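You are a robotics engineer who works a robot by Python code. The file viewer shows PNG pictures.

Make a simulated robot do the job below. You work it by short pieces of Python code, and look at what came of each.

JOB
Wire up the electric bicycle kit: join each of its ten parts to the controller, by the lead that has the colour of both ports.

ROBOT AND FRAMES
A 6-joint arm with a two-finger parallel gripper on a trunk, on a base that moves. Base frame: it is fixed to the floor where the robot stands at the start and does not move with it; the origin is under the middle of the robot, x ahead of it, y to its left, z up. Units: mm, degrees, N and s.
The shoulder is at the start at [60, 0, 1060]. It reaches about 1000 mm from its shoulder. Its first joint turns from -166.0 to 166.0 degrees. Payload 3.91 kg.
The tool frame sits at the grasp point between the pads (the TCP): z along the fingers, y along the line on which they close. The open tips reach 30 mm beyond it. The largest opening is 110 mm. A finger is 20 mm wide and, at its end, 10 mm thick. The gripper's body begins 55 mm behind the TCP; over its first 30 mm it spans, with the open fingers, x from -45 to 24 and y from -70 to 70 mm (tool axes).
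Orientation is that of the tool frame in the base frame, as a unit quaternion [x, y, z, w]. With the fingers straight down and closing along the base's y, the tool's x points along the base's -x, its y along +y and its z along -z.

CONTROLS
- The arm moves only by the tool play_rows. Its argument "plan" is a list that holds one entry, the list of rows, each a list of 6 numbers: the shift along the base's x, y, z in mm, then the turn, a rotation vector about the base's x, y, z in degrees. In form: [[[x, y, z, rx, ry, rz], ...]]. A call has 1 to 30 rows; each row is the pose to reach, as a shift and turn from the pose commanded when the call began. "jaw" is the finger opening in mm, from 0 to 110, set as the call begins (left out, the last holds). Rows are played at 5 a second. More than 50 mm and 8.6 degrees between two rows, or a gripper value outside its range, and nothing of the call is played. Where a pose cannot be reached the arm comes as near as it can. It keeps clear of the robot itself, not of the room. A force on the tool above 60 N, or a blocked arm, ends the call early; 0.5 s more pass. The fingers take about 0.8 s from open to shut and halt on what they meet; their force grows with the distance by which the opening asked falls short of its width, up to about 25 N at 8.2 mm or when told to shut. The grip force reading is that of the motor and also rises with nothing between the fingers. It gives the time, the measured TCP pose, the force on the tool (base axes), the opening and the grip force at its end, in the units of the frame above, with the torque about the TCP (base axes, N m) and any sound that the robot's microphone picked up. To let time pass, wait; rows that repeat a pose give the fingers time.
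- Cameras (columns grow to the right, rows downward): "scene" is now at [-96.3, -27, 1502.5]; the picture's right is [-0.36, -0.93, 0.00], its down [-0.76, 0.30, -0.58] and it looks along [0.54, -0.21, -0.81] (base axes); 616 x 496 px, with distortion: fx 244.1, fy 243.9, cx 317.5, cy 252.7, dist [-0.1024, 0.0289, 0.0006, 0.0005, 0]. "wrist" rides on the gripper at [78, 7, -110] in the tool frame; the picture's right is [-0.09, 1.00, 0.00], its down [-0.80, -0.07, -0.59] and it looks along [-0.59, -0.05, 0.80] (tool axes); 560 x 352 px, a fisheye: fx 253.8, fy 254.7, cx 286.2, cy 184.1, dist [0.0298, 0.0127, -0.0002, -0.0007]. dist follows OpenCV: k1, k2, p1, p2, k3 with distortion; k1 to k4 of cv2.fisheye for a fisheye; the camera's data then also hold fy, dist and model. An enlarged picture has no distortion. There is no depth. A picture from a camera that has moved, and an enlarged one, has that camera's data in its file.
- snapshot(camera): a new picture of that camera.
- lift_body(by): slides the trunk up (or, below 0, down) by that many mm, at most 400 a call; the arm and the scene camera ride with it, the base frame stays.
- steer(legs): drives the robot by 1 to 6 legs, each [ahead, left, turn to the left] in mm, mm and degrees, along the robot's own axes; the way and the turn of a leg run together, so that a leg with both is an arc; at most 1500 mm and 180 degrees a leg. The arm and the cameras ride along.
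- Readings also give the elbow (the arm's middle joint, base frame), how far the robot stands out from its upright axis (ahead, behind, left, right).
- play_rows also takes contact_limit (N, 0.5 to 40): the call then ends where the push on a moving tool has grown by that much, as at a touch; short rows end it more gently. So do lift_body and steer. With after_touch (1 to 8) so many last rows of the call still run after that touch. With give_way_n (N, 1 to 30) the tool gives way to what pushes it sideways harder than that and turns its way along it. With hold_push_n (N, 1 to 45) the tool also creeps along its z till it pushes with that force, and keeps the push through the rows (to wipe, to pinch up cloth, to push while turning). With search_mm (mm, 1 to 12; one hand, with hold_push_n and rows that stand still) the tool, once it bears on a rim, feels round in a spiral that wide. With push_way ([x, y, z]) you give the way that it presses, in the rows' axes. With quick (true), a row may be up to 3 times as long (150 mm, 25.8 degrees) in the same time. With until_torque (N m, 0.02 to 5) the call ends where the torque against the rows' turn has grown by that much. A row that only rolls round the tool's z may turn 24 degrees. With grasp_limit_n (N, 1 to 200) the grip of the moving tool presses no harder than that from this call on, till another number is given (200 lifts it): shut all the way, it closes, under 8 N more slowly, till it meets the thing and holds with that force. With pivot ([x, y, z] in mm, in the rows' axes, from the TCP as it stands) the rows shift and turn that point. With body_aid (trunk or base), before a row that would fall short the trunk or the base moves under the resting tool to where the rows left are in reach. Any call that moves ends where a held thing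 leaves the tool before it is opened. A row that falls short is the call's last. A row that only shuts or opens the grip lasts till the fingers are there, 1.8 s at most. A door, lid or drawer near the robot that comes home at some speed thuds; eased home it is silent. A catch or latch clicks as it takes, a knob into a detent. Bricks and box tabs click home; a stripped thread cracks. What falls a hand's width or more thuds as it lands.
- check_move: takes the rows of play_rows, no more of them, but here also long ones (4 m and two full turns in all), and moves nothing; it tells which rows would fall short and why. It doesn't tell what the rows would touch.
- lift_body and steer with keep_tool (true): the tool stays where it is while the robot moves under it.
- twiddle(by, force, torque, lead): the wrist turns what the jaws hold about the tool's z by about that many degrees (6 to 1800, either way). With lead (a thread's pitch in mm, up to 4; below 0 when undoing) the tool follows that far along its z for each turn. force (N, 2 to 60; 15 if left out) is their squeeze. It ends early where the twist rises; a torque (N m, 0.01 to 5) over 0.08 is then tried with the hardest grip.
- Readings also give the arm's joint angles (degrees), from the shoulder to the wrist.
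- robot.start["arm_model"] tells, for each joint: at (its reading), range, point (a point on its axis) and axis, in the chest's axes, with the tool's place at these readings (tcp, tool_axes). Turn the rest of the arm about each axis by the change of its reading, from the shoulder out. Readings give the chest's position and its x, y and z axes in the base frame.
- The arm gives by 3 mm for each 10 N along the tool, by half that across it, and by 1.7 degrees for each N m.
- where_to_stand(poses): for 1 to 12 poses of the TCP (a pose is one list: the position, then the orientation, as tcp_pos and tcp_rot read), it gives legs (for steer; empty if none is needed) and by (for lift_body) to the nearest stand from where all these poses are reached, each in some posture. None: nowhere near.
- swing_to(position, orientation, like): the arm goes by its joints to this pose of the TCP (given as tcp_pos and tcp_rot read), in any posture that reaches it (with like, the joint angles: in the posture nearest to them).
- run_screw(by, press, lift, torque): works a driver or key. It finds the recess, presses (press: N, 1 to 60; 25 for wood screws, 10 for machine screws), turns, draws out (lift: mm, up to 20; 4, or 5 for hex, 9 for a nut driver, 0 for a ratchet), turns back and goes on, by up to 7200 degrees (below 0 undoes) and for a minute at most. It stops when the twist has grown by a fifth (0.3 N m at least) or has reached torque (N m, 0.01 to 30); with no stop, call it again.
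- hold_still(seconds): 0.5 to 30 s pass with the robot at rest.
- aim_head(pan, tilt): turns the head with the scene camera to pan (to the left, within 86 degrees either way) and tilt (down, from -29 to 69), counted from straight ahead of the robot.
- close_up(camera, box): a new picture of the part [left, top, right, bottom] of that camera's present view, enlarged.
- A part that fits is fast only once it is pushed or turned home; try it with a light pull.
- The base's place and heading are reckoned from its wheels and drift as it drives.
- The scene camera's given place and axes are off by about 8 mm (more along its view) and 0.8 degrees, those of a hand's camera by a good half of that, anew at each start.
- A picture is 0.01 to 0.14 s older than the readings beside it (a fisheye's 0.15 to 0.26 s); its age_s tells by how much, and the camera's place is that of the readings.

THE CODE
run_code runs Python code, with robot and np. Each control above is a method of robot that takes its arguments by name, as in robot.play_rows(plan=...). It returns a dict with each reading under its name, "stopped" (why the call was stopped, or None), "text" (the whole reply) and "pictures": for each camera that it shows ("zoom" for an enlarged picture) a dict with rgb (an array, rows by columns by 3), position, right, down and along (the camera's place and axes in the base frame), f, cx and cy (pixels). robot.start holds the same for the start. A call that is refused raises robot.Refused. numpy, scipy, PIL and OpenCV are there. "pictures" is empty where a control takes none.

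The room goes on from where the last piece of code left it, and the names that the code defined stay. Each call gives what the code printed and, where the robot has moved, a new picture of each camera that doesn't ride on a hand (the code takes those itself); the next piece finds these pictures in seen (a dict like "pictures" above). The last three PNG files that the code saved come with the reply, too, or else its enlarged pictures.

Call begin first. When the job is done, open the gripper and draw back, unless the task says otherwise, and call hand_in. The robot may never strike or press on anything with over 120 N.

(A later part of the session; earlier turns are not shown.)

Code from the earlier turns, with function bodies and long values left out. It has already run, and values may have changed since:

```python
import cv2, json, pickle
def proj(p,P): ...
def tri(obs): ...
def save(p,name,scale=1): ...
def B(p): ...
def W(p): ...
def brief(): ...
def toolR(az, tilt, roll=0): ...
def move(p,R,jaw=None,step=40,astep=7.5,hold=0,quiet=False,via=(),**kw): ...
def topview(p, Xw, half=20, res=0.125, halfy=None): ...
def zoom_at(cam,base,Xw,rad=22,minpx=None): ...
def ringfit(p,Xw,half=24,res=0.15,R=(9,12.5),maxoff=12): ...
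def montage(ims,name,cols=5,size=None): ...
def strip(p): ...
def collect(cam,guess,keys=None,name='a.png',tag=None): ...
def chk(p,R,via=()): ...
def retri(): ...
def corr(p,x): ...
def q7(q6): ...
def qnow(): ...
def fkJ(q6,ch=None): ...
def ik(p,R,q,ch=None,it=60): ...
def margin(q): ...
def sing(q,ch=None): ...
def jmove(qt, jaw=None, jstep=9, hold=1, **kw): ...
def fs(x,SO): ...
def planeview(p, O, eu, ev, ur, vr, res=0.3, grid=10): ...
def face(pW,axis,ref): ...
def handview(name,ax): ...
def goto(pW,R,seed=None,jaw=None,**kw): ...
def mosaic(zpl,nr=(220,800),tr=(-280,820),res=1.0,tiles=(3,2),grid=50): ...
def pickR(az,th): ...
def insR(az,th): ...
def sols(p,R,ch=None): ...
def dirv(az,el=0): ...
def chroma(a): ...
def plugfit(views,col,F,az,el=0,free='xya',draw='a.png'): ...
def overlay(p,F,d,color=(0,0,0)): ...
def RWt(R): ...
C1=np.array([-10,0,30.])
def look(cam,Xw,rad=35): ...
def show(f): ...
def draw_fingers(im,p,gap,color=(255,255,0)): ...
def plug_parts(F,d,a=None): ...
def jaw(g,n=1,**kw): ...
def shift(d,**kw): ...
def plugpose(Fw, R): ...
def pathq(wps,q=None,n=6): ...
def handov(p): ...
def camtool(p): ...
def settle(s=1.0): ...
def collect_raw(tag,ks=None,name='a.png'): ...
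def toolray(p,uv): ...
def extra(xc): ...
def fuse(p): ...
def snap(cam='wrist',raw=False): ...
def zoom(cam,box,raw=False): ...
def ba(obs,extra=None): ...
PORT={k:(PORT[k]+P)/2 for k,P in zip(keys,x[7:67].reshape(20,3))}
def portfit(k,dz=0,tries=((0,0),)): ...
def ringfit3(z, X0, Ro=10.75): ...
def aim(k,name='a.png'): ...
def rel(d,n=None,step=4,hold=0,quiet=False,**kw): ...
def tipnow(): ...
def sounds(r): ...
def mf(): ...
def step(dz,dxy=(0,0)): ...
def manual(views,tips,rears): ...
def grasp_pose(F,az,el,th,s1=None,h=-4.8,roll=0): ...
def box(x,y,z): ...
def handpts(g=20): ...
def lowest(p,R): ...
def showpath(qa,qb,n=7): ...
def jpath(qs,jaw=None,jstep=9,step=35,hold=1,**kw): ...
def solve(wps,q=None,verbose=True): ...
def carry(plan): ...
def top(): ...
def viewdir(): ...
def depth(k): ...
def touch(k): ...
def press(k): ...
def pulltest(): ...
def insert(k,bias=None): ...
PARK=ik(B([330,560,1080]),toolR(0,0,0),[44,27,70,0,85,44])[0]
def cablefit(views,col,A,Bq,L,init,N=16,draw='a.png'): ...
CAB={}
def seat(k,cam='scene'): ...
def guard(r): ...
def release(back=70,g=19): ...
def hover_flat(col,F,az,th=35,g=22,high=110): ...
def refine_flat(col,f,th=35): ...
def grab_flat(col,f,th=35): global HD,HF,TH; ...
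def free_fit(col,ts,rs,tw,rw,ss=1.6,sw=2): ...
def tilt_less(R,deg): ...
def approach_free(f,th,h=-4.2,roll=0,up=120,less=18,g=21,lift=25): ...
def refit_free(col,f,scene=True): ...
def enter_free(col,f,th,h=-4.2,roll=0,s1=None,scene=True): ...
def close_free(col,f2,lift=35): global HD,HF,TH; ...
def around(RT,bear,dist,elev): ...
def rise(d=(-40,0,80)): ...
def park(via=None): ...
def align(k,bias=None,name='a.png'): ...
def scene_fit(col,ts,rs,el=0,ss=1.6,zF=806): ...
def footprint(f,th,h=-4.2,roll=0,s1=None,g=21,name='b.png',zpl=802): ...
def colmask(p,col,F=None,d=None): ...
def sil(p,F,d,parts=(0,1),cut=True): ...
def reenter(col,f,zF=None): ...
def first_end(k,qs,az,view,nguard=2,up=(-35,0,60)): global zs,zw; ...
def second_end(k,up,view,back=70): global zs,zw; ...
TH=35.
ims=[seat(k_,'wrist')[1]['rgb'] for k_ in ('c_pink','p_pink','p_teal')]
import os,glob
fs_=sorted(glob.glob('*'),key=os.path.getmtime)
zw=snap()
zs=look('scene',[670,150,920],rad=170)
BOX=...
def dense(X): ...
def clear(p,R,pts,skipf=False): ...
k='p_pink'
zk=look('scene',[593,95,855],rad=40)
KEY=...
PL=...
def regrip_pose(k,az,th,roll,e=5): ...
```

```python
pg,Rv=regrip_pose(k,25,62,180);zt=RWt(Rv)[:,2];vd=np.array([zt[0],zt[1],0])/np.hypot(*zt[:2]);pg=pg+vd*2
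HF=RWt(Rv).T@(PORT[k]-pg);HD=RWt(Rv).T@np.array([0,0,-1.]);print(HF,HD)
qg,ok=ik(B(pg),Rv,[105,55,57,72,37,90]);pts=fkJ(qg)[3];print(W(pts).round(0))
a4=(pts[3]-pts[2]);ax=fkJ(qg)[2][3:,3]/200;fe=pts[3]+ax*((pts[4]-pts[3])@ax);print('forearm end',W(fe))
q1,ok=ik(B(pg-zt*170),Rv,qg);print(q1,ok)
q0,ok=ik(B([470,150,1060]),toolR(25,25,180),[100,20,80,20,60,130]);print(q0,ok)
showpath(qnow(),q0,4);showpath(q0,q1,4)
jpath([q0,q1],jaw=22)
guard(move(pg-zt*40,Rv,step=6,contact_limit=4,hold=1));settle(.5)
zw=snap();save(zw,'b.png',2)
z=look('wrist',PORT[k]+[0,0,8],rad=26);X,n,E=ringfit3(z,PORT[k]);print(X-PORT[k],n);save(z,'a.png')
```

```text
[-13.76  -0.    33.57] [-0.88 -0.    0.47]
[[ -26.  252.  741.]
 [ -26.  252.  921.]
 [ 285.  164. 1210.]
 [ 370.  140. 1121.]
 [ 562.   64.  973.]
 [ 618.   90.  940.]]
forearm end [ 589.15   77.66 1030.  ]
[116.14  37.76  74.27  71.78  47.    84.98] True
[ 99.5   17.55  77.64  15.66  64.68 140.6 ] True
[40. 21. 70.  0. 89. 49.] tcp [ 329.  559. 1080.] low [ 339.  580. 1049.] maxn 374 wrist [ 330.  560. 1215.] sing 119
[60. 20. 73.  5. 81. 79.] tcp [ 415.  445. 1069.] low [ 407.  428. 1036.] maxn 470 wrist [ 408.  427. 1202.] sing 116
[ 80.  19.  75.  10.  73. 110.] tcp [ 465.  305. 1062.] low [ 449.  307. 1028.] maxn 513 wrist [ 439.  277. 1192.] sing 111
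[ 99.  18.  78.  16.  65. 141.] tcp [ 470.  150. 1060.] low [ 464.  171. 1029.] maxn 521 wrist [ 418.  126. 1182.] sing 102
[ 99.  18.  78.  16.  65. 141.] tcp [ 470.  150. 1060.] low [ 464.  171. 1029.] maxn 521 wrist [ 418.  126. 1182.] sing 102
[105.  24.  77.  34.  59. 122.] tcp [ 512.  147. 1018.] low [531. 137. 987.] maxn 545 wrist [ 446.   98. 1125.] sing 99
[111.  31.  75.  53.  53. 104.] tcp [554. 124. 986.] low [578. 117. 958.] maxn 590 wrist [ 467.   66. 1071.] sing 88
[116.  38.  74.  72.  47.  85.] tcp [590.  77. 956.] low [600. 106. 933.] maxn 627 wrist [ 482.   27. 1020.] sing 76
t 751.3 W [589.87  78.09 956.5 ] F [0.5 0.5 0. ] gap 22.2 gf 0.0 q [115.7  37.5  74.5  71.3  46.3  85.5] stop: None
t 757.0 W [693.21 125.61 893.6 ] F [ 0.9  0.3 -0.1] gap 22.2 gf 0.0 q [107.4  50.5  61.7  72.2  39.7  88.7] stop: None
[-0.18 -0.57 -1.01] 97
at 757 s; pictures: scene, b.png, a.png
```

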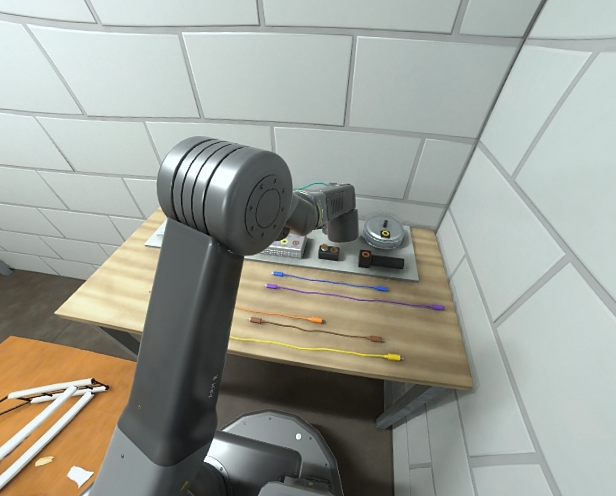

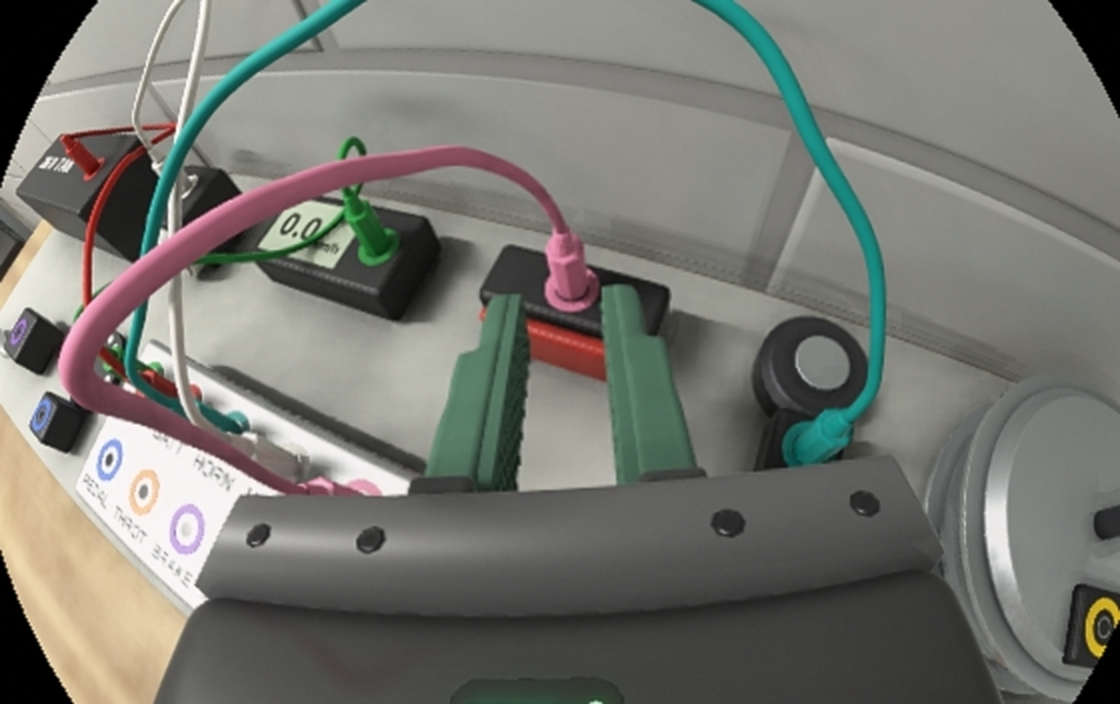

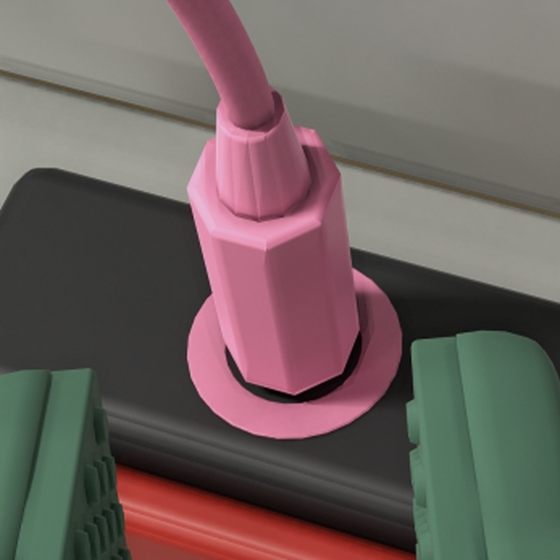

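```python
pt,Rt=z['tcp'];d=X+[0,0,2.0]-W(pt+Rt@HF);print(d)
guard(rel(d,step=3,contact_limit=4,hold=1));settle(.5)
z0=look('wrist',PORT[k]+[0,0,8],rad=26);im0=handov(z0)
jaw(0,3);print(mf(),tipnow()-PORT[k])
for i in range(9):
    r=step(-1.6)
    if mf()[2]>14: break
ok=pulltest()
z1=look('wrist',PORT[k]+[0,0,8],rad=26)
release(40,g=22);settle(.5)
z2=look('wrist',PORT[k]+[0,0,8],rad=26);montage([im0,handov(z1),z2['rgb']],'a.png')
guard(rel(-zt*125,step=6,contact_limit=4))
```

```text
[ 32.95  14.87 -16.97]
t 760.8 W [726.39 140.22 878.2 ] F [0.  0.7 0.2] gap 22.2 gf 0.0 q [105.   54.6  56.6  71.1  37.9  91.4] stop: None
t 762.5 W [726.27 139.69 878.1 ] F [-0.5 -1.4  0.5] gap 11.9 gf 24.9 q [105.   54.6  56.7  71.   37.8  91.4] stop: None
[ 0.27 -0.61 -0.1 ] [ 0.37 -0.95 -7.25]
  dz -1.6 tip [ 0.33 -1.08 -7.29] F [-1.57 -3.09  3.46] []
  dz -1.6 tip [ 0.48 -1.05 -7.26] F [-2.   -2.27  6.11] []
  dz -1.6 tip [ 0.07  0.36 -7.31] F [-2.2  -2.38  9.26] []
  dz -1.6 tip [ 0.    1.14 -8.71] F [-1.99 -2.63  9.37] []
  dz -1.6 tip [ 0.11  0.38 -9.82] F [-0.4  -0.78 10.81] []
  dz -1.6 tip [ 0.26  0.23 -9.85] F [-3.47 -0.26 15.63] []
  dz 7.0 tip [ 0.22  0.31 -9.81] F [ 0.78 -1.88  2.19] []
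  dz 1.0 tip [ 0.18  0.32 -9.88] F [ 1.54 -2.36 -0.26] []
  dz 1.0 tip [ 0.14  0.39 -9.8 ] F [ 1.21 -1.11 -0.35] []
  dz 1.0 tip [ 0.77  0.07 -7.2 ] F [-0.52 -0.8  -3.05] []
  dz -1.0 tip [ 0.78 -0.04 -7.24] F [-0.72 -0.45 -0.12] []
DOES NOT HOLD
t 777.2 W [726.06 140.09 876.5 ] F [1.6 0.5 0.6] gap 22.0 gf 0.0 q [105.   54.8  56.6  71.4  37.6  91. ] stop: None
t 779.2 W [693.69 123.32 896.7 ] F [ 0.3 -0.2 -0.2] gap 22.0 gf 0.1 q [107.4  50.4  61.7  72.3  39.5  88.7] stop: None
t 785.2 W [595.22  79.46 954.1 ] F [-0.2  0.2  0.2] gap 22.0 gf 0.1 q [115.6  38.2  73.6  71.5  46.8  85.7] stop: None
at 785 s; pictures: scene, a.png
```

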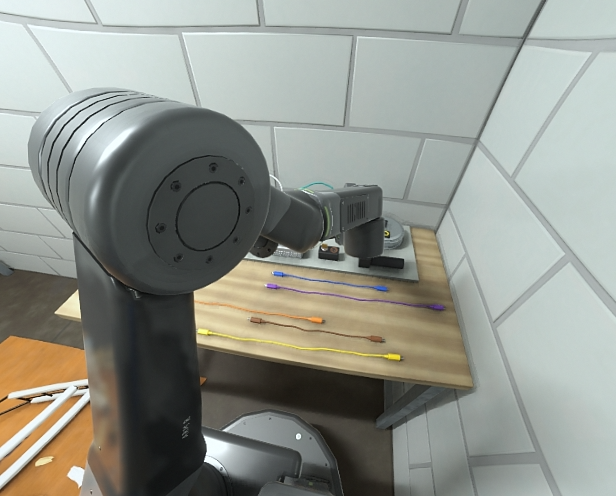

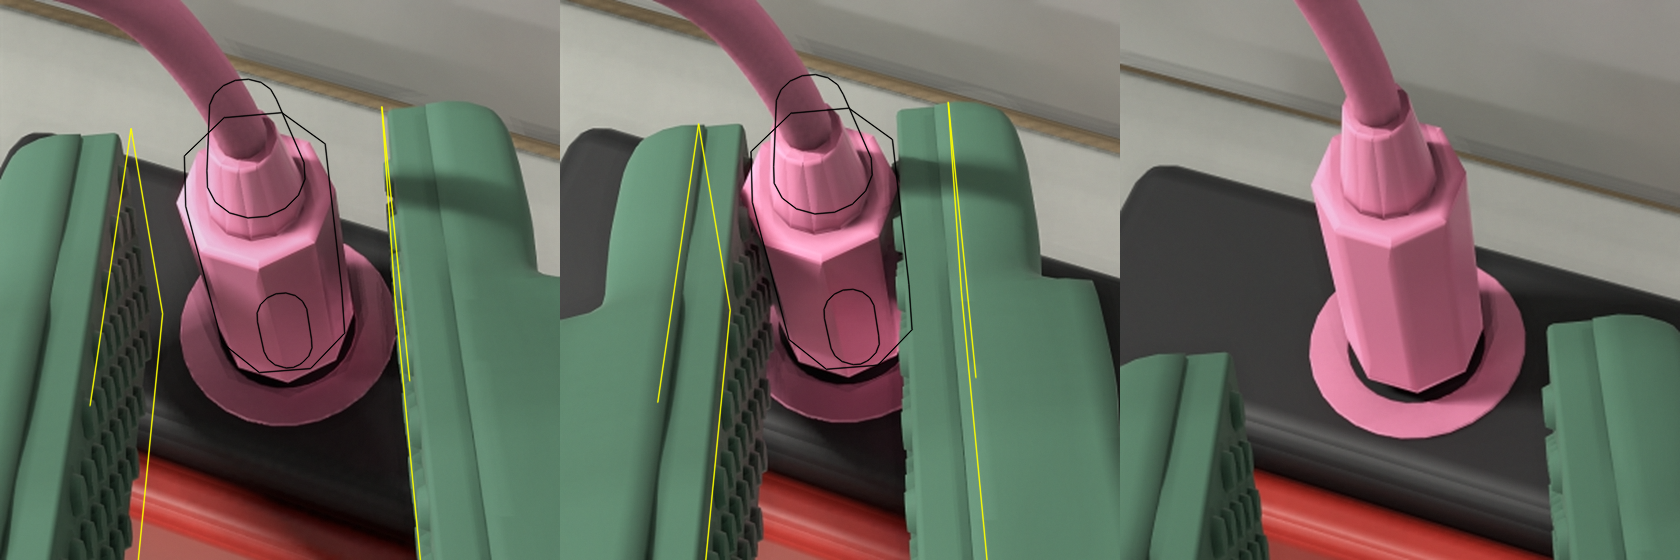

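```python
guard(rel(zt*125,step=6,contact_limit=4,hold=1));settle(.5)
z=look('wrist',PORT[k]+[0,0,8],rad=26);X,n,E=ringfit3(z,PORT[k]);pt,Rt=z['tcp'];d=X+[0,0,2.0]-W(pt+Rt@HF);print(d)
guard(rel(d,step=3,contact_limit=4,hold=1));settle(.5)
jaw(0,3)
u=proj(snap(),B(PORT[k]));box_=[u[0]-24,u[1]-24,u[0]+24,u[1]+24];ims=[]
def shot():
    im=zoom('wrist',box_)['rgb'][200:480,100:460].copy();cv2.putText(im,'%.1f N'%mf()[2],(5,20),0,.7,(255,255,0),2);ims.append(im)
shot()
for i in range(9):
    r=step(-1.6);shot()
    if mf()[2]>16: break
for i in range(4):
    step(2.0);shot()
    if mf()[2]<3: break
montage(ims,'a.png',cols=4)
```

```text
t 790.8 W [694.23 126.36 894.8 ] F [-0.3  0.2  0.5] gap 22.0 gf 0.0 q [107.3  50.5  61.7  72.4  39.4  88.6] stop: None
[ 31.7   15.04 -17.43]
t 794.5 W [725.38 139.82 880.6 ] F [-1.  -0.3 -0.4] gap 22.0 gf 0.1 q [105.   54.5  56.8  71.3  37.7  91.1] stop: None
t 796.1 W [726.55 139.74 877.5 ] F [-2.6  1.7  0.1] gap 12.2 gf 25.2 q [105.   54.6  56.7  71.1  37.7  91.3] stop: None
  dz -1.6 tip [ 0.58 -1.11 -7.89] F [-2.63  0.23  1.89] []
  dz -1.6 tip [ 0.58 -1.01 -7.88] F [-2.81 -0.3   5.54] []
  dz -1.6 tip [ 0.56 -1.05 -7.85] F [-3.13  0.09  7.71] []
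  dz -1.6 tip [-0.55 -0.26 -7.58] F [-3.58  0.47  9.1 ] []
  dz -1.6 tip [ 0.46 -1.95 -9.08] F [-3.28  0.32  9.14] []
  dz -1.6 tip [ 0.55 -1.88 -9.41] F [-3.73  0.34 11.19] []
  dz -1.6 tip [ 0.63 -1.95 -9.43] F [-4.58  0.66 15.6 ] []
  dz -1.6 tip [-0.06 -0.72 -9.53] F [-4.03  0.24 19.04] []
  dz 2.0 tip [-0.18 -0.68 -9.58] F [-3.85  0.81 15.26] []
  dz 2.0 tip [-0.12 -0.72 -9.54] F [-3.86  0.47 11.36] []
  dz 2.0 tip [-0.25 -0.68 -9.55] F [-3.29  0.25  7.64] []
  dz 2.0 tip [-0.1  -0.74 -9.54] F [0.14 0.18 3.31] []
at 809 s; pictures: scene, a.png
```

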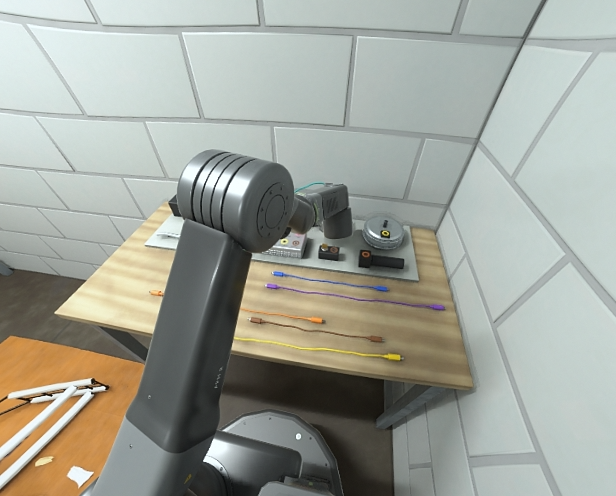

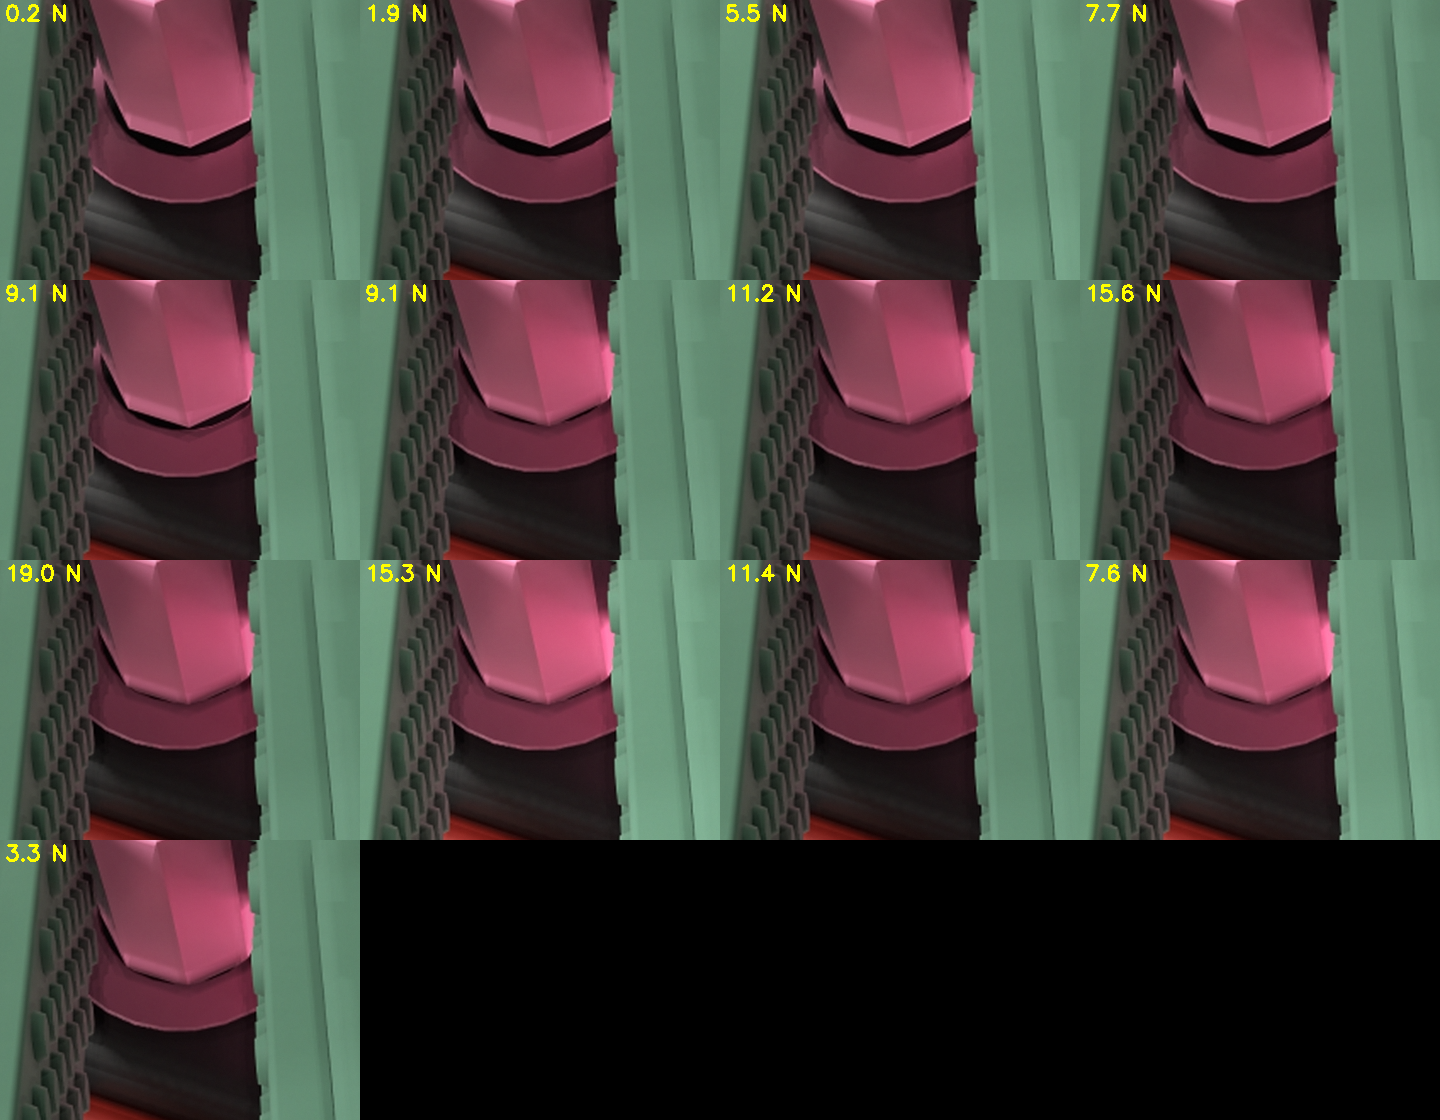

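```python
ims=[];shot()
for i in range(11):
    step(1.0);shot()
    if mf()[2]<-6.5: break
montage(ims,'a.png',cols=4)
```

```text
dz 1.0 tip [-0.25 -0.77 -9.53] F [0.4  0.03 0.27] []
  dz 1.0 tip [-0.27 -0.78 -9.55] F [0.84 0.11 0.07] []
  dz 1.0 tip [-0.27 -0.87 -9.56] F [0.61 0.06 0.06] []
  dz 1.0 tip [-0.02 -0.89 -7.67] F [-0.61 -0.31 -3.29] []
  dz 1.0 tip [-0.02 -0.89 -7.57] F [-0.56 -0.79 -2.72] []
  dz 1.0 tip [-0.34  0.65 -3.44] F [-0.94 -0.59 -1.89] ['heard: pop']
  dz 1.0 tip [-0.41  0.68 -3.5 ] F [-2.18  0.18  2.93] []
  dz 1.0 tip [-0.49  0.5  -3.59] F [0.56 0.26 0.  ] []
  dz 1.0 tip [-0.15  0.43 -1.8 ] F [-2.12  0.06 -0.69] []
  dz 1.0 tip [-0.15  0.43 -1.6 ] F [-2.35 -0.53 -0.47] []
  dz 1.0 tip [-0.59 -0.04 -1.03] F [ 0.09 -0.1  -0.56] []
at 823 s; pictures: scene, a.png
```

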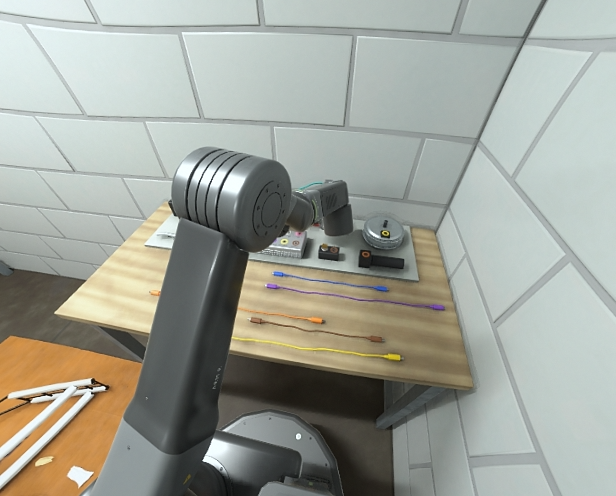

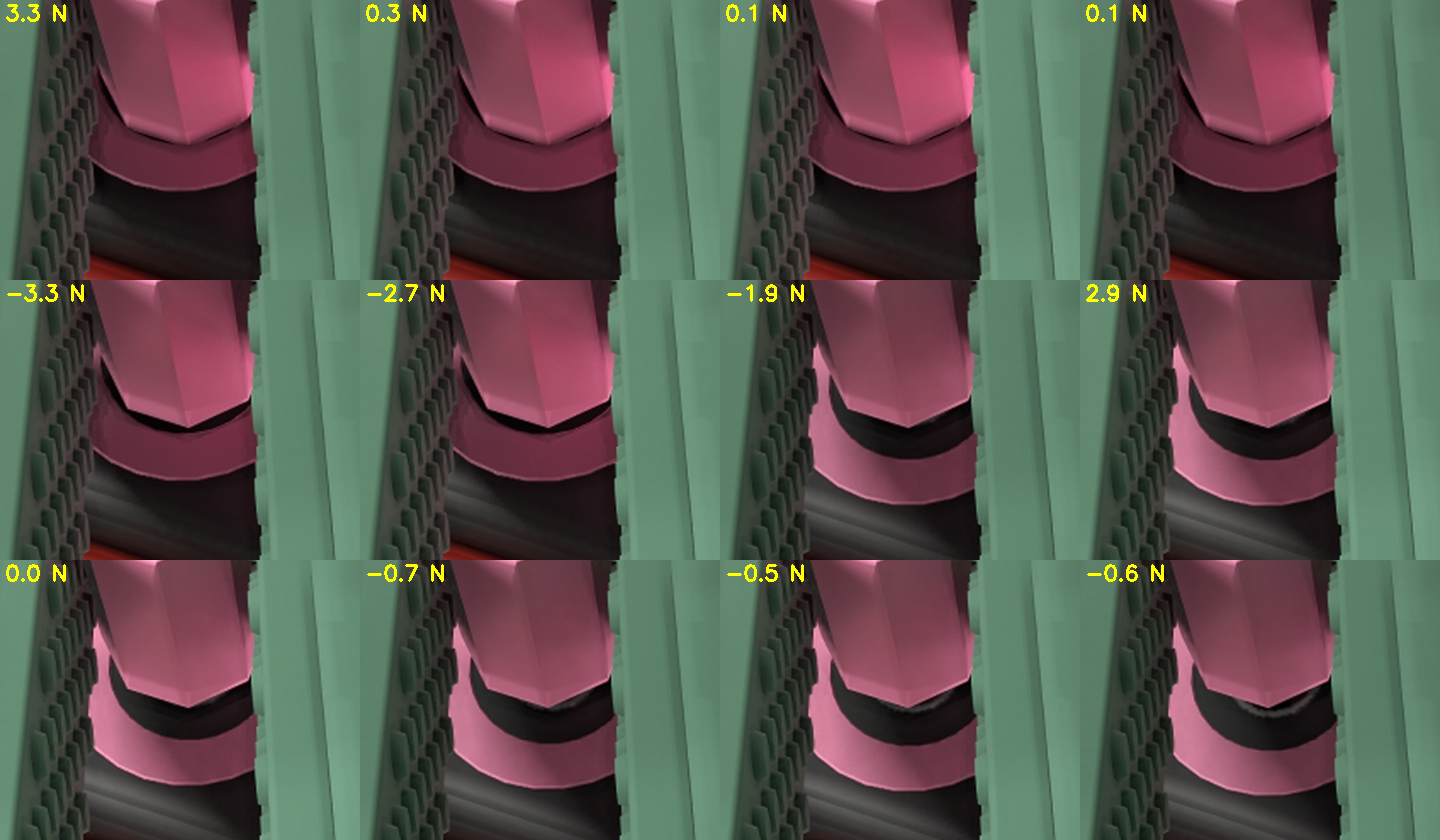

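```python
ims=[];shot();snapd=False
for i in range(16):
    r=step(-1.6);snapd|=any('snap' in s_ for s_ in sounds(r))
    if i>3: shot()
    if (snapd and mf()[2]>15) or mf()[2]>21 or np.linalg.norm(mf()[:2])>9: break
def unload():
    for i in range(5):
        if mf()[2]<3.5: break
        step(float(np.clip((mf()[2]-2)*.42,1,6)))
if snapd: unload();shot()
montage(ims[-8:],'a.png',cols=4)
```

```text
dz -1.6 tip [-0.41  0.74 -1.48] F [ 1.15 -1.5   1.07] []
  dz -1.6 tip [ 0.23 -0.08 -2.58] F [ 1.04 -0.78  2.75] []
  dz -1.6 tip [-0.11 -0.24 -3.94] F [ 0.96 -0.37  3.89] []
  dz -1.6 tip [ 0.68 -0.55 -5.77] F [ 0.7  -0.14  5.35] []
  dz -1.6 tip [-0.42 -1.2  -5.83] F [ 1.34 -1.48  7.34] []
  dz -1.6 tip [-0.2  -1.11 -5.89] F [ 0.81 -1.69  9.06] []
  dz -1.6 tip [-0.76  0.82 -6.71] F [-2.62 -0.58 11.39] []
  dz -1.6 tip [ 0.81 -1.01 -9.31] F [-1.36 -1.72  9.32] ['heard: snap']
  dz -1.6 tip [ -0.3    0.46 -10.33] F [-2.05 -0.44  9.53] []
  dz -1.6 tip [ -0.2    0.38 -10.34] F [-1.98  0.3  13.86] []
  dz -1.6 tip [ -0.13   0.47 -10.34] F [-1.3   0.6  16.29] []
  dz 6.0 tip [ -0.39   0.51 -10.35] F [ 1.16 -0.07  4.22] []
  dz 1.0 tip [ -0.28   0.41 -10.38] F [ 1.27 -0.14  2.24] []
at 837 s; pictures: scene, a.png
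```

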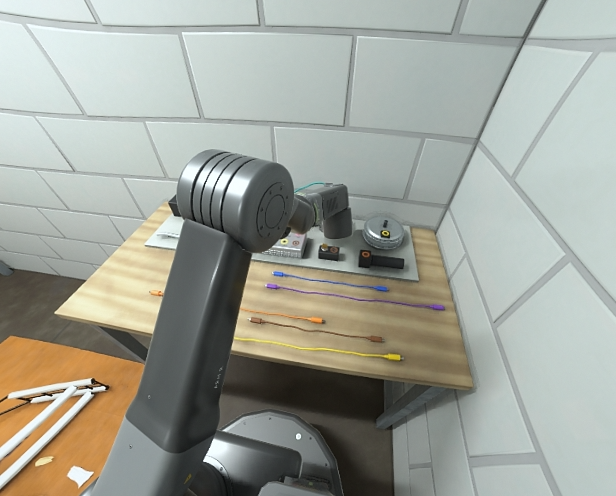

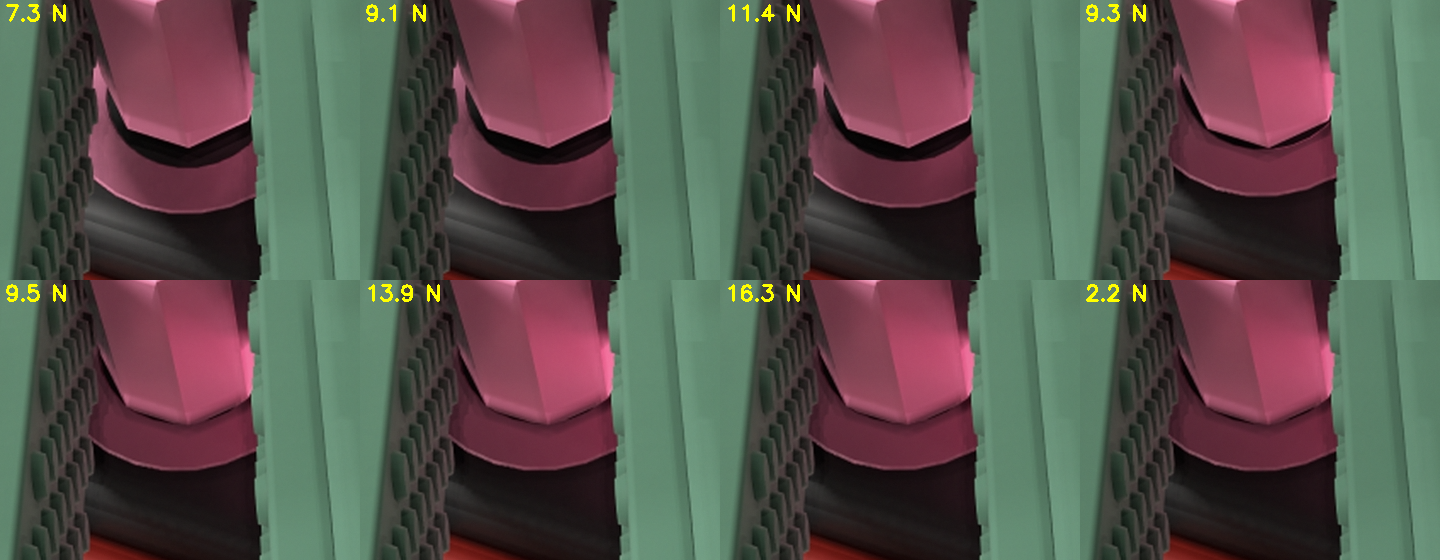

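```python
def press(k):
    snapd=False;globals()['k']=k
    r=step(-4)
    for i in range(12):
        snapd|=any('snap' in s_ for s_ in sounds(r))
        if (snapd and mf()[2]>14) or mf()[2]>21 or np.linalg.norm(mf()[:2])>9: break
        r=step(-1.8)
    snapd|=any('snap' in s_ for s_ in sounds(r))
    return snapd and mf()[2]>14
def insert(k,bias=None):
    z0=align(k,bias);d,z=touch(k);ims=[handov(z0),handov(z)];ok=False
    if d[2]<-2.2:
        ok=press(k);unload()
        d,z=depth(k);print('final tip',d,'ok',ok);ims.append(handov(z))
    montage(ims,'a.png');return ok
release(40,g=22);settle(.5)
ims=[look('wrist',PORT[k]+[0,0,8],rad=26)['rgb']]
guard(rel(-zt*125,step=6,contact_limit=4))
showpath(qnow(),q0,3)
jpath([q0,PARK]);settle(.5)
zs=look('scene',[660,250,900],rad=200);save(zs,'c.png',1.6)
montage(ims,'a.png')
```

```text
t 837.6 W [724.56 141.62 873.6 ] F [ 0.  -0.2  0.2] gap 22.1 gf 0.0 q [105.1  54.9  57.   72.1  37.6  90.2] stop: None
t 839.7 W [694.01 126.75 892.2 ] F [ 0.   0.3 -0.4] gap 22.1 gf 0.1 q [107.4  50.7  61.8  72.9  39.4  88. ] stop: None
t 845.7 W [594.51  78.62 951.6 ] F [0.  0.  0.2] gap 22.1 gf 0.1 q [115.7  38.4  73.9  71.9  46.8  85.1] stop: None
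[116.  38.  74.  72.  47.  85.] tcp [595.  78. 952.] low [624.  68. 928.] maxn 632 wrist [ 487.   27. 1015.] sing 75
[108.  28.  76.  44.  56. 113.] tcp [537. 138. 999.] low [559. 129. 969.] maxn 571 wrist [ 461.   81. 1096.] sing 94
[ 99.  18.  78.  16.  65. 141.] tcp [ 472.  147. 1060.] low [ 484.  130. 1028.] maxn 523 wrist [ 420.  123. 1182.] sing 102
t 852.7 W [ 328.53  560.9  1079.5 ] F [ 0.1  0.6 -0.5] gap 22.1 gf 0.0 q [40.3 20.9 70.   0.  89.2 48.5] stop: None
at 853 s; pictures: scene, c.png, a.png
```

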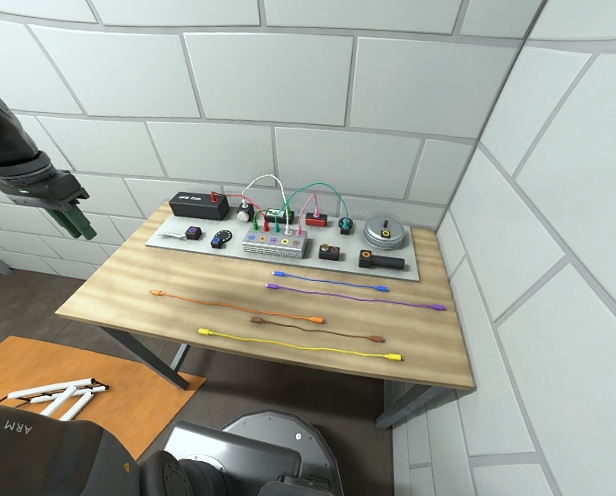

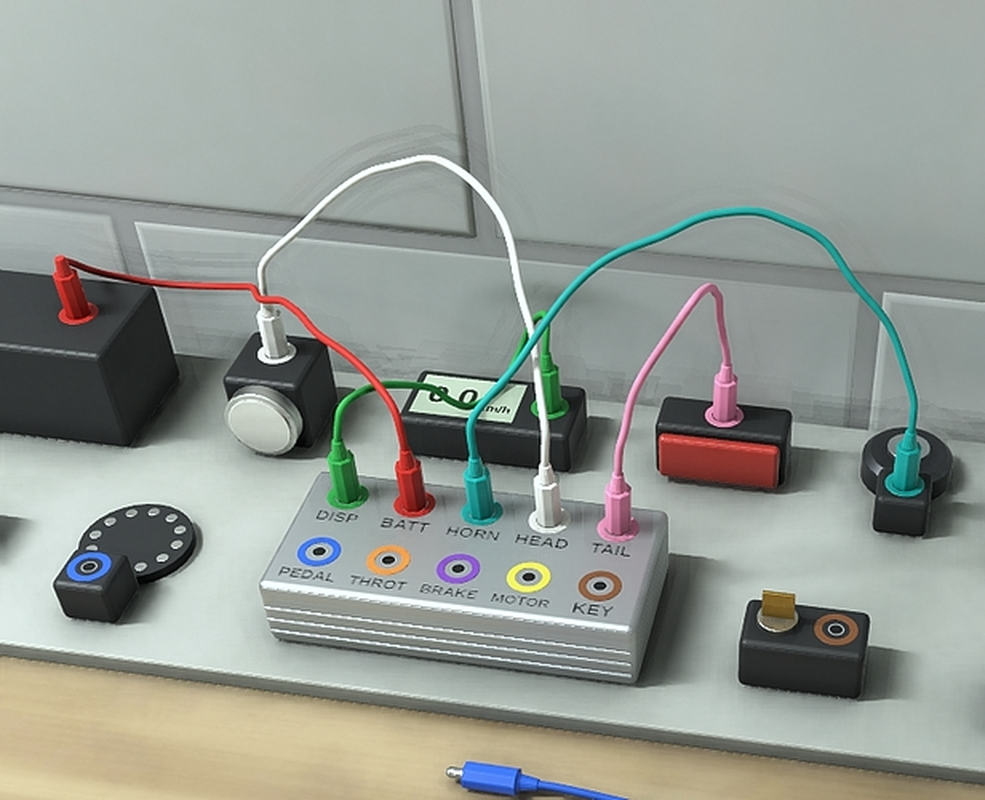

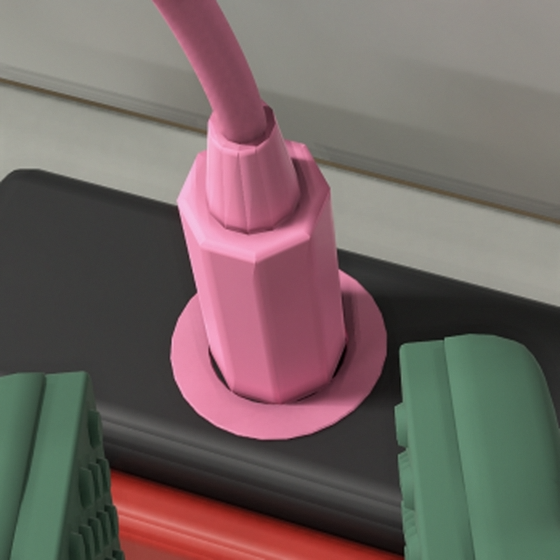

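```python
def seatshots(ks):
    out=[]
    b=snap()
    for k_ in ks:
        z=zoom_at('wrist',b,PORT[k_]+[0,0,6],rad=18,minpx=20)
        if z is None: continue
        c=W(z['position']);v=PORT[k_]-c;v[2]=0;v/=np.linalg.norm(v);rt=np.array([v[1],-v[0],0])
        im=planeview(z,B(PORT[k_]),B(rt),np.array([0,0,-1.]),(-15,15),(-16,11),res=.1,grid=0)
        el=np.degrees(np.arctan2(c[2]-PORT[k_][2],np.linalg.norm((PORT[k_]-c)[:2])))
        cv2.putText(im,'%s el %d'%(k_,el),(3,14),0,.5,(255,255,0),1);out.append(im)
    return out
jpath(solve([([520,290,940],insR(0,28))],verbose=False),jaw=100);settle(.5)
ims=seatshots(['c_green','c_red','c_teal','c_white','c_pink'])
jpath(solve([([560,430,950],insR(0,32))],verbose=False));settle(.5)
ims+=seatshots(['p_red','p_white','p_green'])
jpath(solve([([520,290,980],insR(0,28)),([560,70,950],insR(10,32))],verbose=False));settle(.5)
ims+=seatshots(['p_pink','p_teal','p_green','c_pink'])
montage(ims,'a.png',cols=4)
```

```text
t 856.5 W [517.71 289.39 941.2 ] F [ 0.   0.9 -1.1] gap 100.3 gf 0.1 q [ 76.4  26.4  92.4 -10.5  33.8  20.4] stop: None
t 859.2 W [561.09 430.66 950.5 ] F [ 0.9 -0.1 -0.6] gap 100.3 gf 0.1 q [ 62.1  33.5  83.2 -24.1  36.9  43. ] stop: None
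t 863.3 W [558.58  69.84 951.3 ] F [-0.1  0.2 -0.3] gap 100.3 gf 0.1 q [105.4  33.3  75.1  20.2  43.8 -37.2] stop: None
at 864 s; pictures: scene, a.png
```

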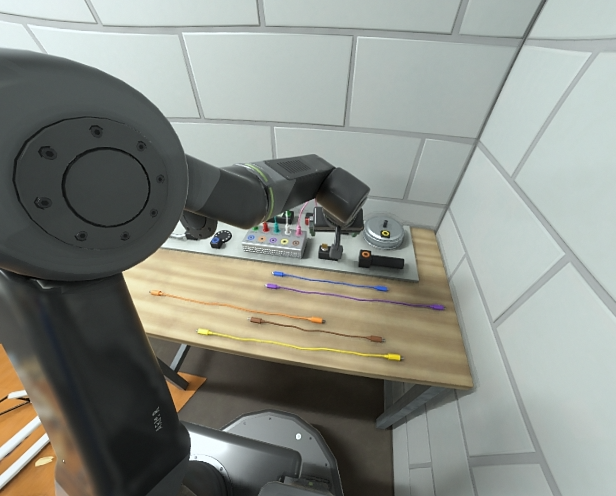

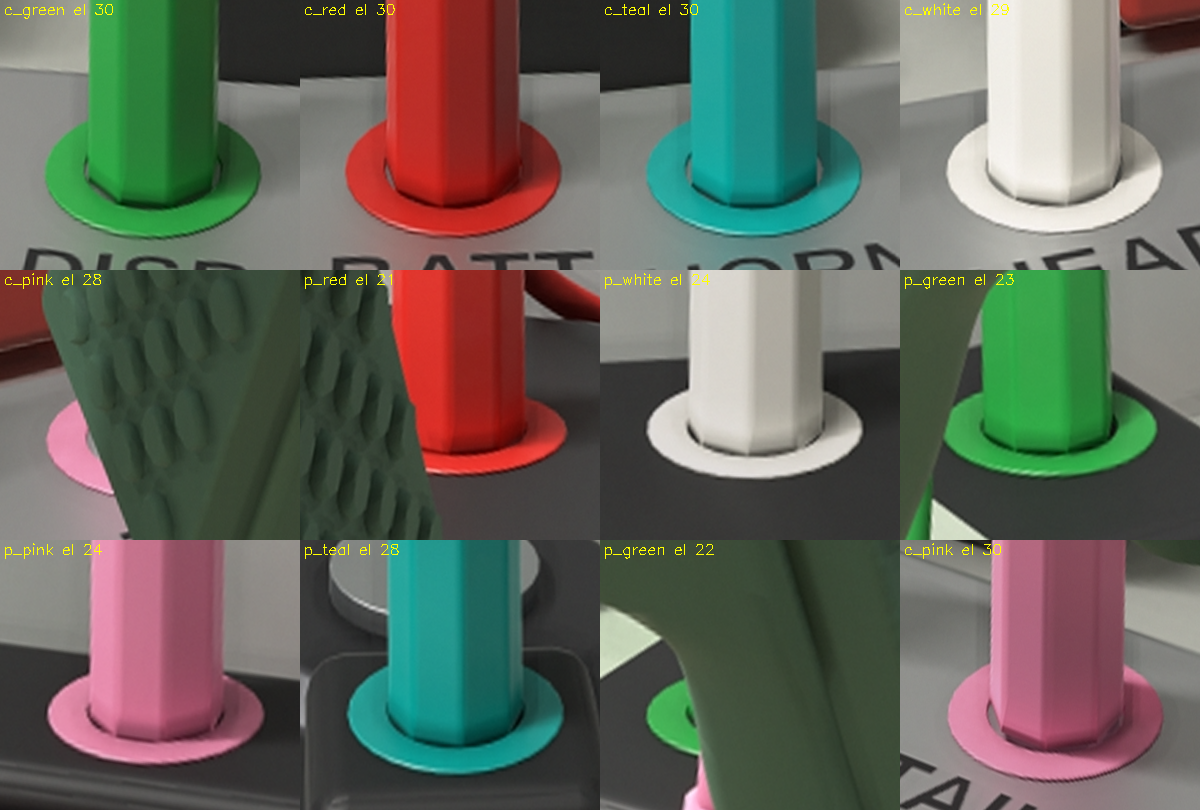

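```python
col='purple'
jpath(solve([([470,150,1000],toolR(45,0))],verbose=False),jaw=22)
f=plugfit([look('scene',[454,222,806],rad=45)],col,[455,238,806],92,draw='b.png');show(f)
```

```text
t 865.8 W [ 468.92  151.18 1001.  ] F [ 0.3 -0.4  0.5] gap 22.5 gf 0.1 q [ 93.   27.8  73.4  -0.4  78.7 -48.9] stop: None
{'F': array([452.72, 237.44, 806.  ]), 'az': 91.84, 'el': 0.0, 'score': 0.95}
at 866 s; pictures: scene, b.png
```

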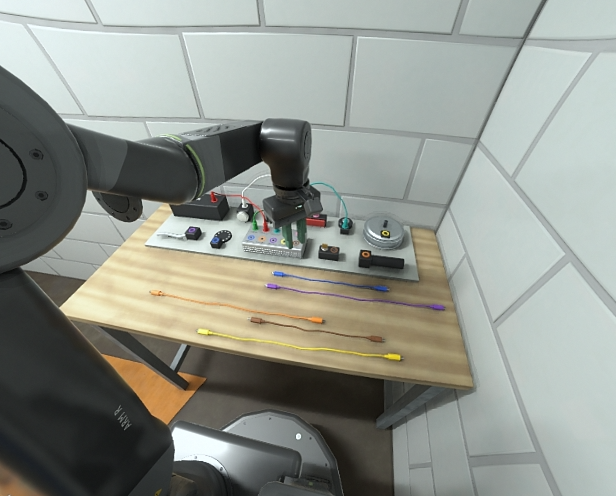

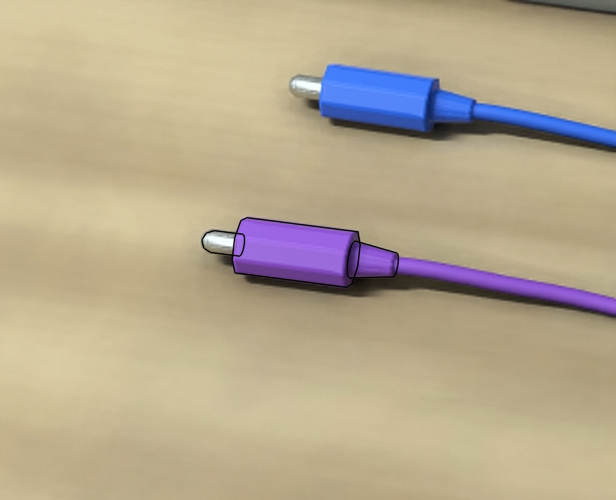

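```python
def pick_flat(col,f,th=35,high=110):
    p,R=grasp_pose(f['F'],f['az'],0,th,h=-5.2);ph=p-RWt(R)[:,2]*22+[0,0,16]
    seed=[70,50,85,-42,81,-35] if dirv(f['az'])[1]<0 else [100,40,90,55,75,45]
    qg,ok=ik(B(ph+[0,0,high]),R,seed);assert ok and margin(qg)>2,qg
    mids=[qnow()+(qg-qnow())*s_ for s_ in np.linspace(0,1,12)];L=[lowest(*fkJ(m)[:2]) for m in mids]
    print(qg.round(0),'low',round(min(l[0][2] for l in L)),'maxn',round(max(l[1] for l in L)))
    assert max(l[1] for l in L)<600 and min(l[0][2] for l in L)>900
    jpath([qg],jaw=22);move(ph,R,hold=1)
    grab_flat(col,refine_flat(col,f),th)
pick_flat(col,f)
k='c_purple'
qs=carry([([450,235,875],-90,-20),([435,260,878],-85,20),([420,300,880],-80,30),([440,235,975],-55,25),([520,208,992],-30,25),([570,238,940],-12,30),(PORT[k]+[0,0,28],-8,TH)])
jpath(qs[:3],step=20);settle(.5)
zs=look('scene',[450,100,850],rad=240);save(zs,'c.png',1.4)
```

```text
[111.  38.  70.  49.  97.  61.] low 921 maxn 527
t 870.4 W [452.19 185.35 964.3 ] F [0.3 0.  0.4] gap 22.5 gf 0.1 q [110.5  37.9  70.5  49.2  97.   61.9] stop: None
t 871.6 W [455.06 184.57 855.1 ] F [ 0.7 -0.5  0. ] gap 22.5 gf 0.1 q [110.5  47.7  74.3  49.   88.1  51.1] stop: None
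{'F': array([452.85, 237.88, 806.  ]), 'az': 91.64, 'el': 0.0, 'score': 0.96}
{'F': array([452.61, 236.74, 806.  ]), 'az': 91.61, 'el': 0.0, 'score': 0.95}
corr [  0.31  -0.24 -12.44]
corner z 800.1060198962515 True
{'F': array([452.3 , 236.96, 806.11]), 'az': 91.75, 'el': 0.0, 'score': 0.93}
in hand [ 4.13  0.36 39.78] [ 0.57 -0.01  0.82]
t 879.0 W [453.81 202.66 824.8 ] F [0.3 0.5 1.9] gap 11.4 gf 25.0 q [109.   49.9  76.3  50.4  84.3  49.1] stop: None
t 880.2 W [452.37 198.17 860.1 ] F [ 0.9  0.3 -0.1] gap 11.3 gf 24.8 q [109.3  46.4  75.7  49.9  87.1  52.1] stop: None
slip [ 0.3  -0.49]
finger end above the face 4.960859885649656 TH 34.880771240702316
[94. 31. 82. 21. 70. 77.] sing 122 lowz 834 maxn 513
[ 70.  29.  93. -22.  65. 114.] sing 104 lowz 870 maxn 506
[ 61.  30.  96. -31.  68. 124.] sing 104 lowz 885 maxn 490
[ 72.  17.  94. -27.  64.  84.] sing 97 lowz 886 maxn 480
[ 80.  22.  84. -19.  56.  47.] sing 87 lowz 982 maxn 538
[ 80.  28.  86. -17.  39.  31.] sing 64 lowz 946 maxn 582
[ 79.  33.  92. -27.  23.  40.] sing 37 lowz 885 maxn 601
t 885.1 W [416.34 315.81 917.  ] F [ 0.   0.3 -0.1] gap 11.3 gf 25.1 q [ 60.8  29.8  96.2 -31.1  67.7 123.7] stop: None
at 886 s; pictures: scene, a.png, c.png
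```

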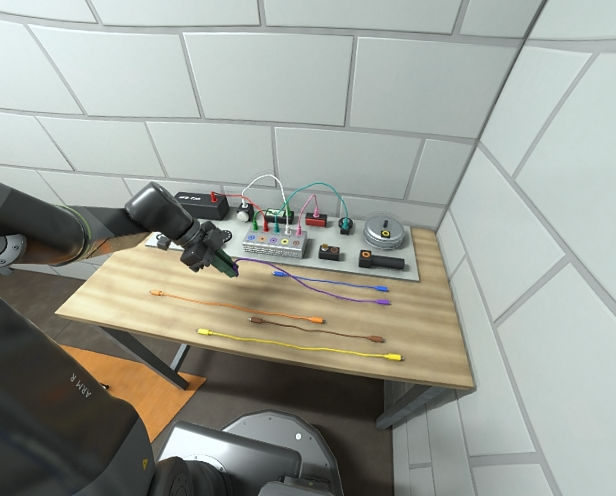

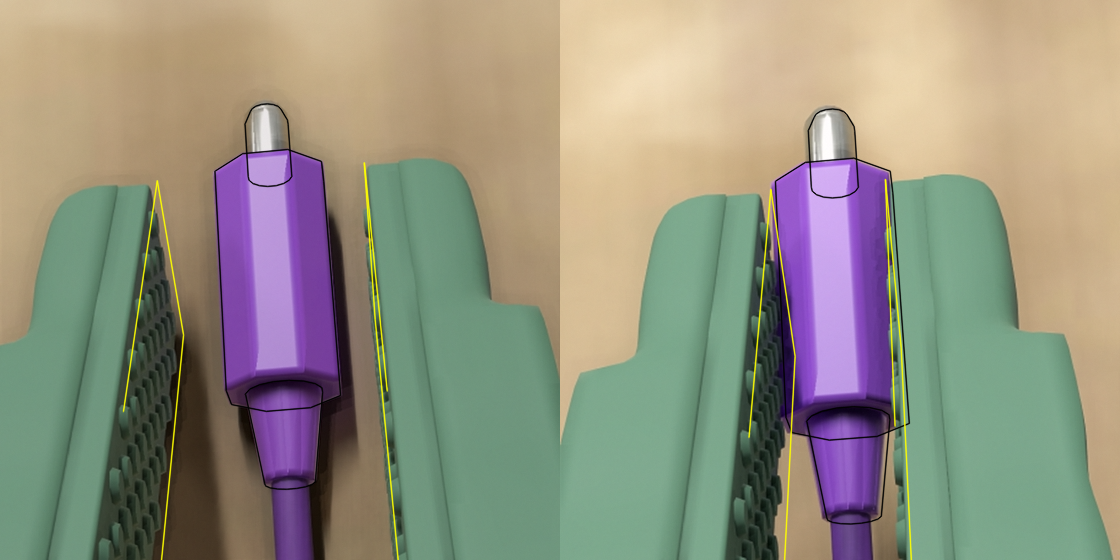

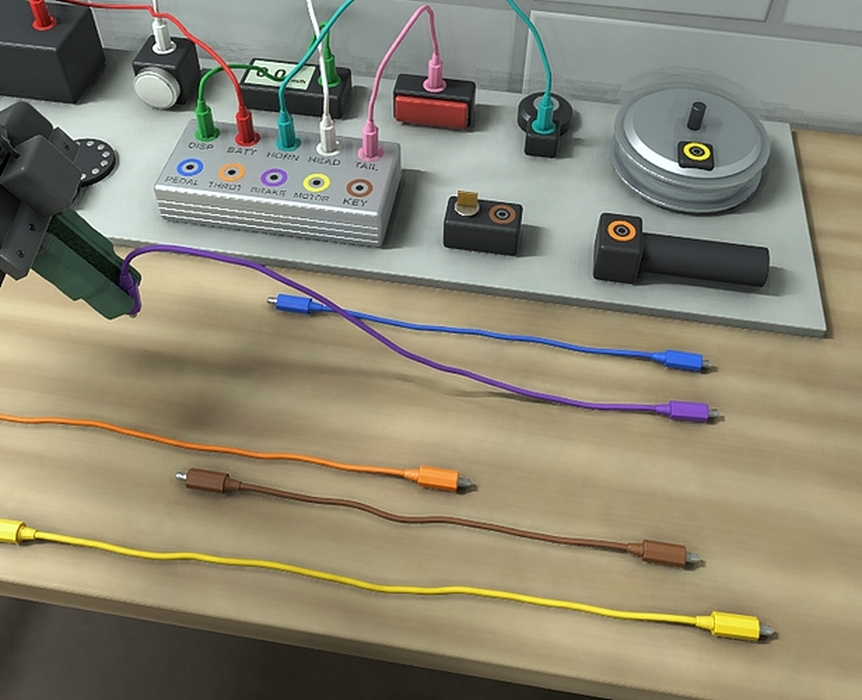

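```python
print(col,k,len(qs))
ok=first_end(k,qs[3:],-8,[510,100,850])
print(ok)
```

```text
purple c_purple 7
t 888.5 W [ 506.95  214.4  1029.7 ] F [ 0.3 -0.6 -0.3] gap 11.3 gf 24.6 q [ 80.6  21.7  83.5 -18.7  55.9  46.6] stop: None
t 894.8 W [569.94 262.34 913.8 ] F [-0.2 -0.8 -0.2] gap 11.3 gf 24.7 q [ 79.1  33.3  91.6 -25.8  23.9  39.2] stop: None
t 895.5 W [574.39 260.32 910.2 ] F [-0.2  0.7 -0.4] gap 11.3 gf 24.9 q [ 79.4  34.   92.1 -28.1  22.5  41.1] stop: None
port: plane [ 0.84 -0.48  0.  ] 3d [ 0.85 -0.49  0.06] n 120 | tip-port3d [-0.09  0.05 14.36] tip-map [ 0.75 -0.44 14.42] axis [ 0. -0. -1.]
port: plane [-0.5  -1.08  0.  ] 3d [-0.1  -1.17 -0.18] n 113 | tip-port3d [-1.15  0.72  3.85] tip-map [-1.25 -0.46  3.67] axis [ 0. -0. -1.]
touch: tip [-0.36 -1.34 -2.78] F [ 0.68  1.43 -1.  ] stopped []
  dz -4 tip [ 0.66 -1.29 -2.79] F [-0.34  1.22  7.24] []
  dz -1.8 tip [-0.15 -1.03 -4.33] F [-1.32  1.15  9.67] []
  dz -1.8 tip [-0.81 -1.54 -5.29] F [-1.05  1.12 11.78] []
  dz -1.8 tip [-0.12 -0.95 -9.08] F [-0.71  0.71  9.16] ['heard: snap']
  dz -1.8 tip [ 0.   -0.9  -9.49] F [-1.46  0.65 11.91] []
  dz -1.8 tip [ 0.1  -0.87 -9.45] F [-0.6   0.19 14.65] []
  dz 5.3 tip [-0.1  -0.92 -9.55] F [ 0.74 -0.2   3.74] []
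  dz 1.0 tip [-0.08 -0.8  -9.49] F [0.56 1.34 1.95] []
final tip [ 0.01 -0.77 -9.71] ok True
t 911.4 W [571.87 259.16 884.9 ] F [ 0.   0.  -0.4] gap 19.4 gf 0.1 q [ 79.9  36.1  94.4 -33.2  18.4  46.2] stop: None
t 914.6 W [530.85 264.56 942.2 ] F [ 0.1 -0.5  0. ] gap 19.4 gf 0.0 q [ 77.8  26.8  96.9 -27.   25.   40.9] stop: None
t 917.8 W [ 496.63  265.21 1002.7 ] F [-0.6 -0.1 -0.9] gap 19.4 gf 0.0 q [ 76.4  18.   96.8 -21.7  33.6  35.6] stop: None
True
at 918 s; pictures: scene, a.png, b.png, c.png
```

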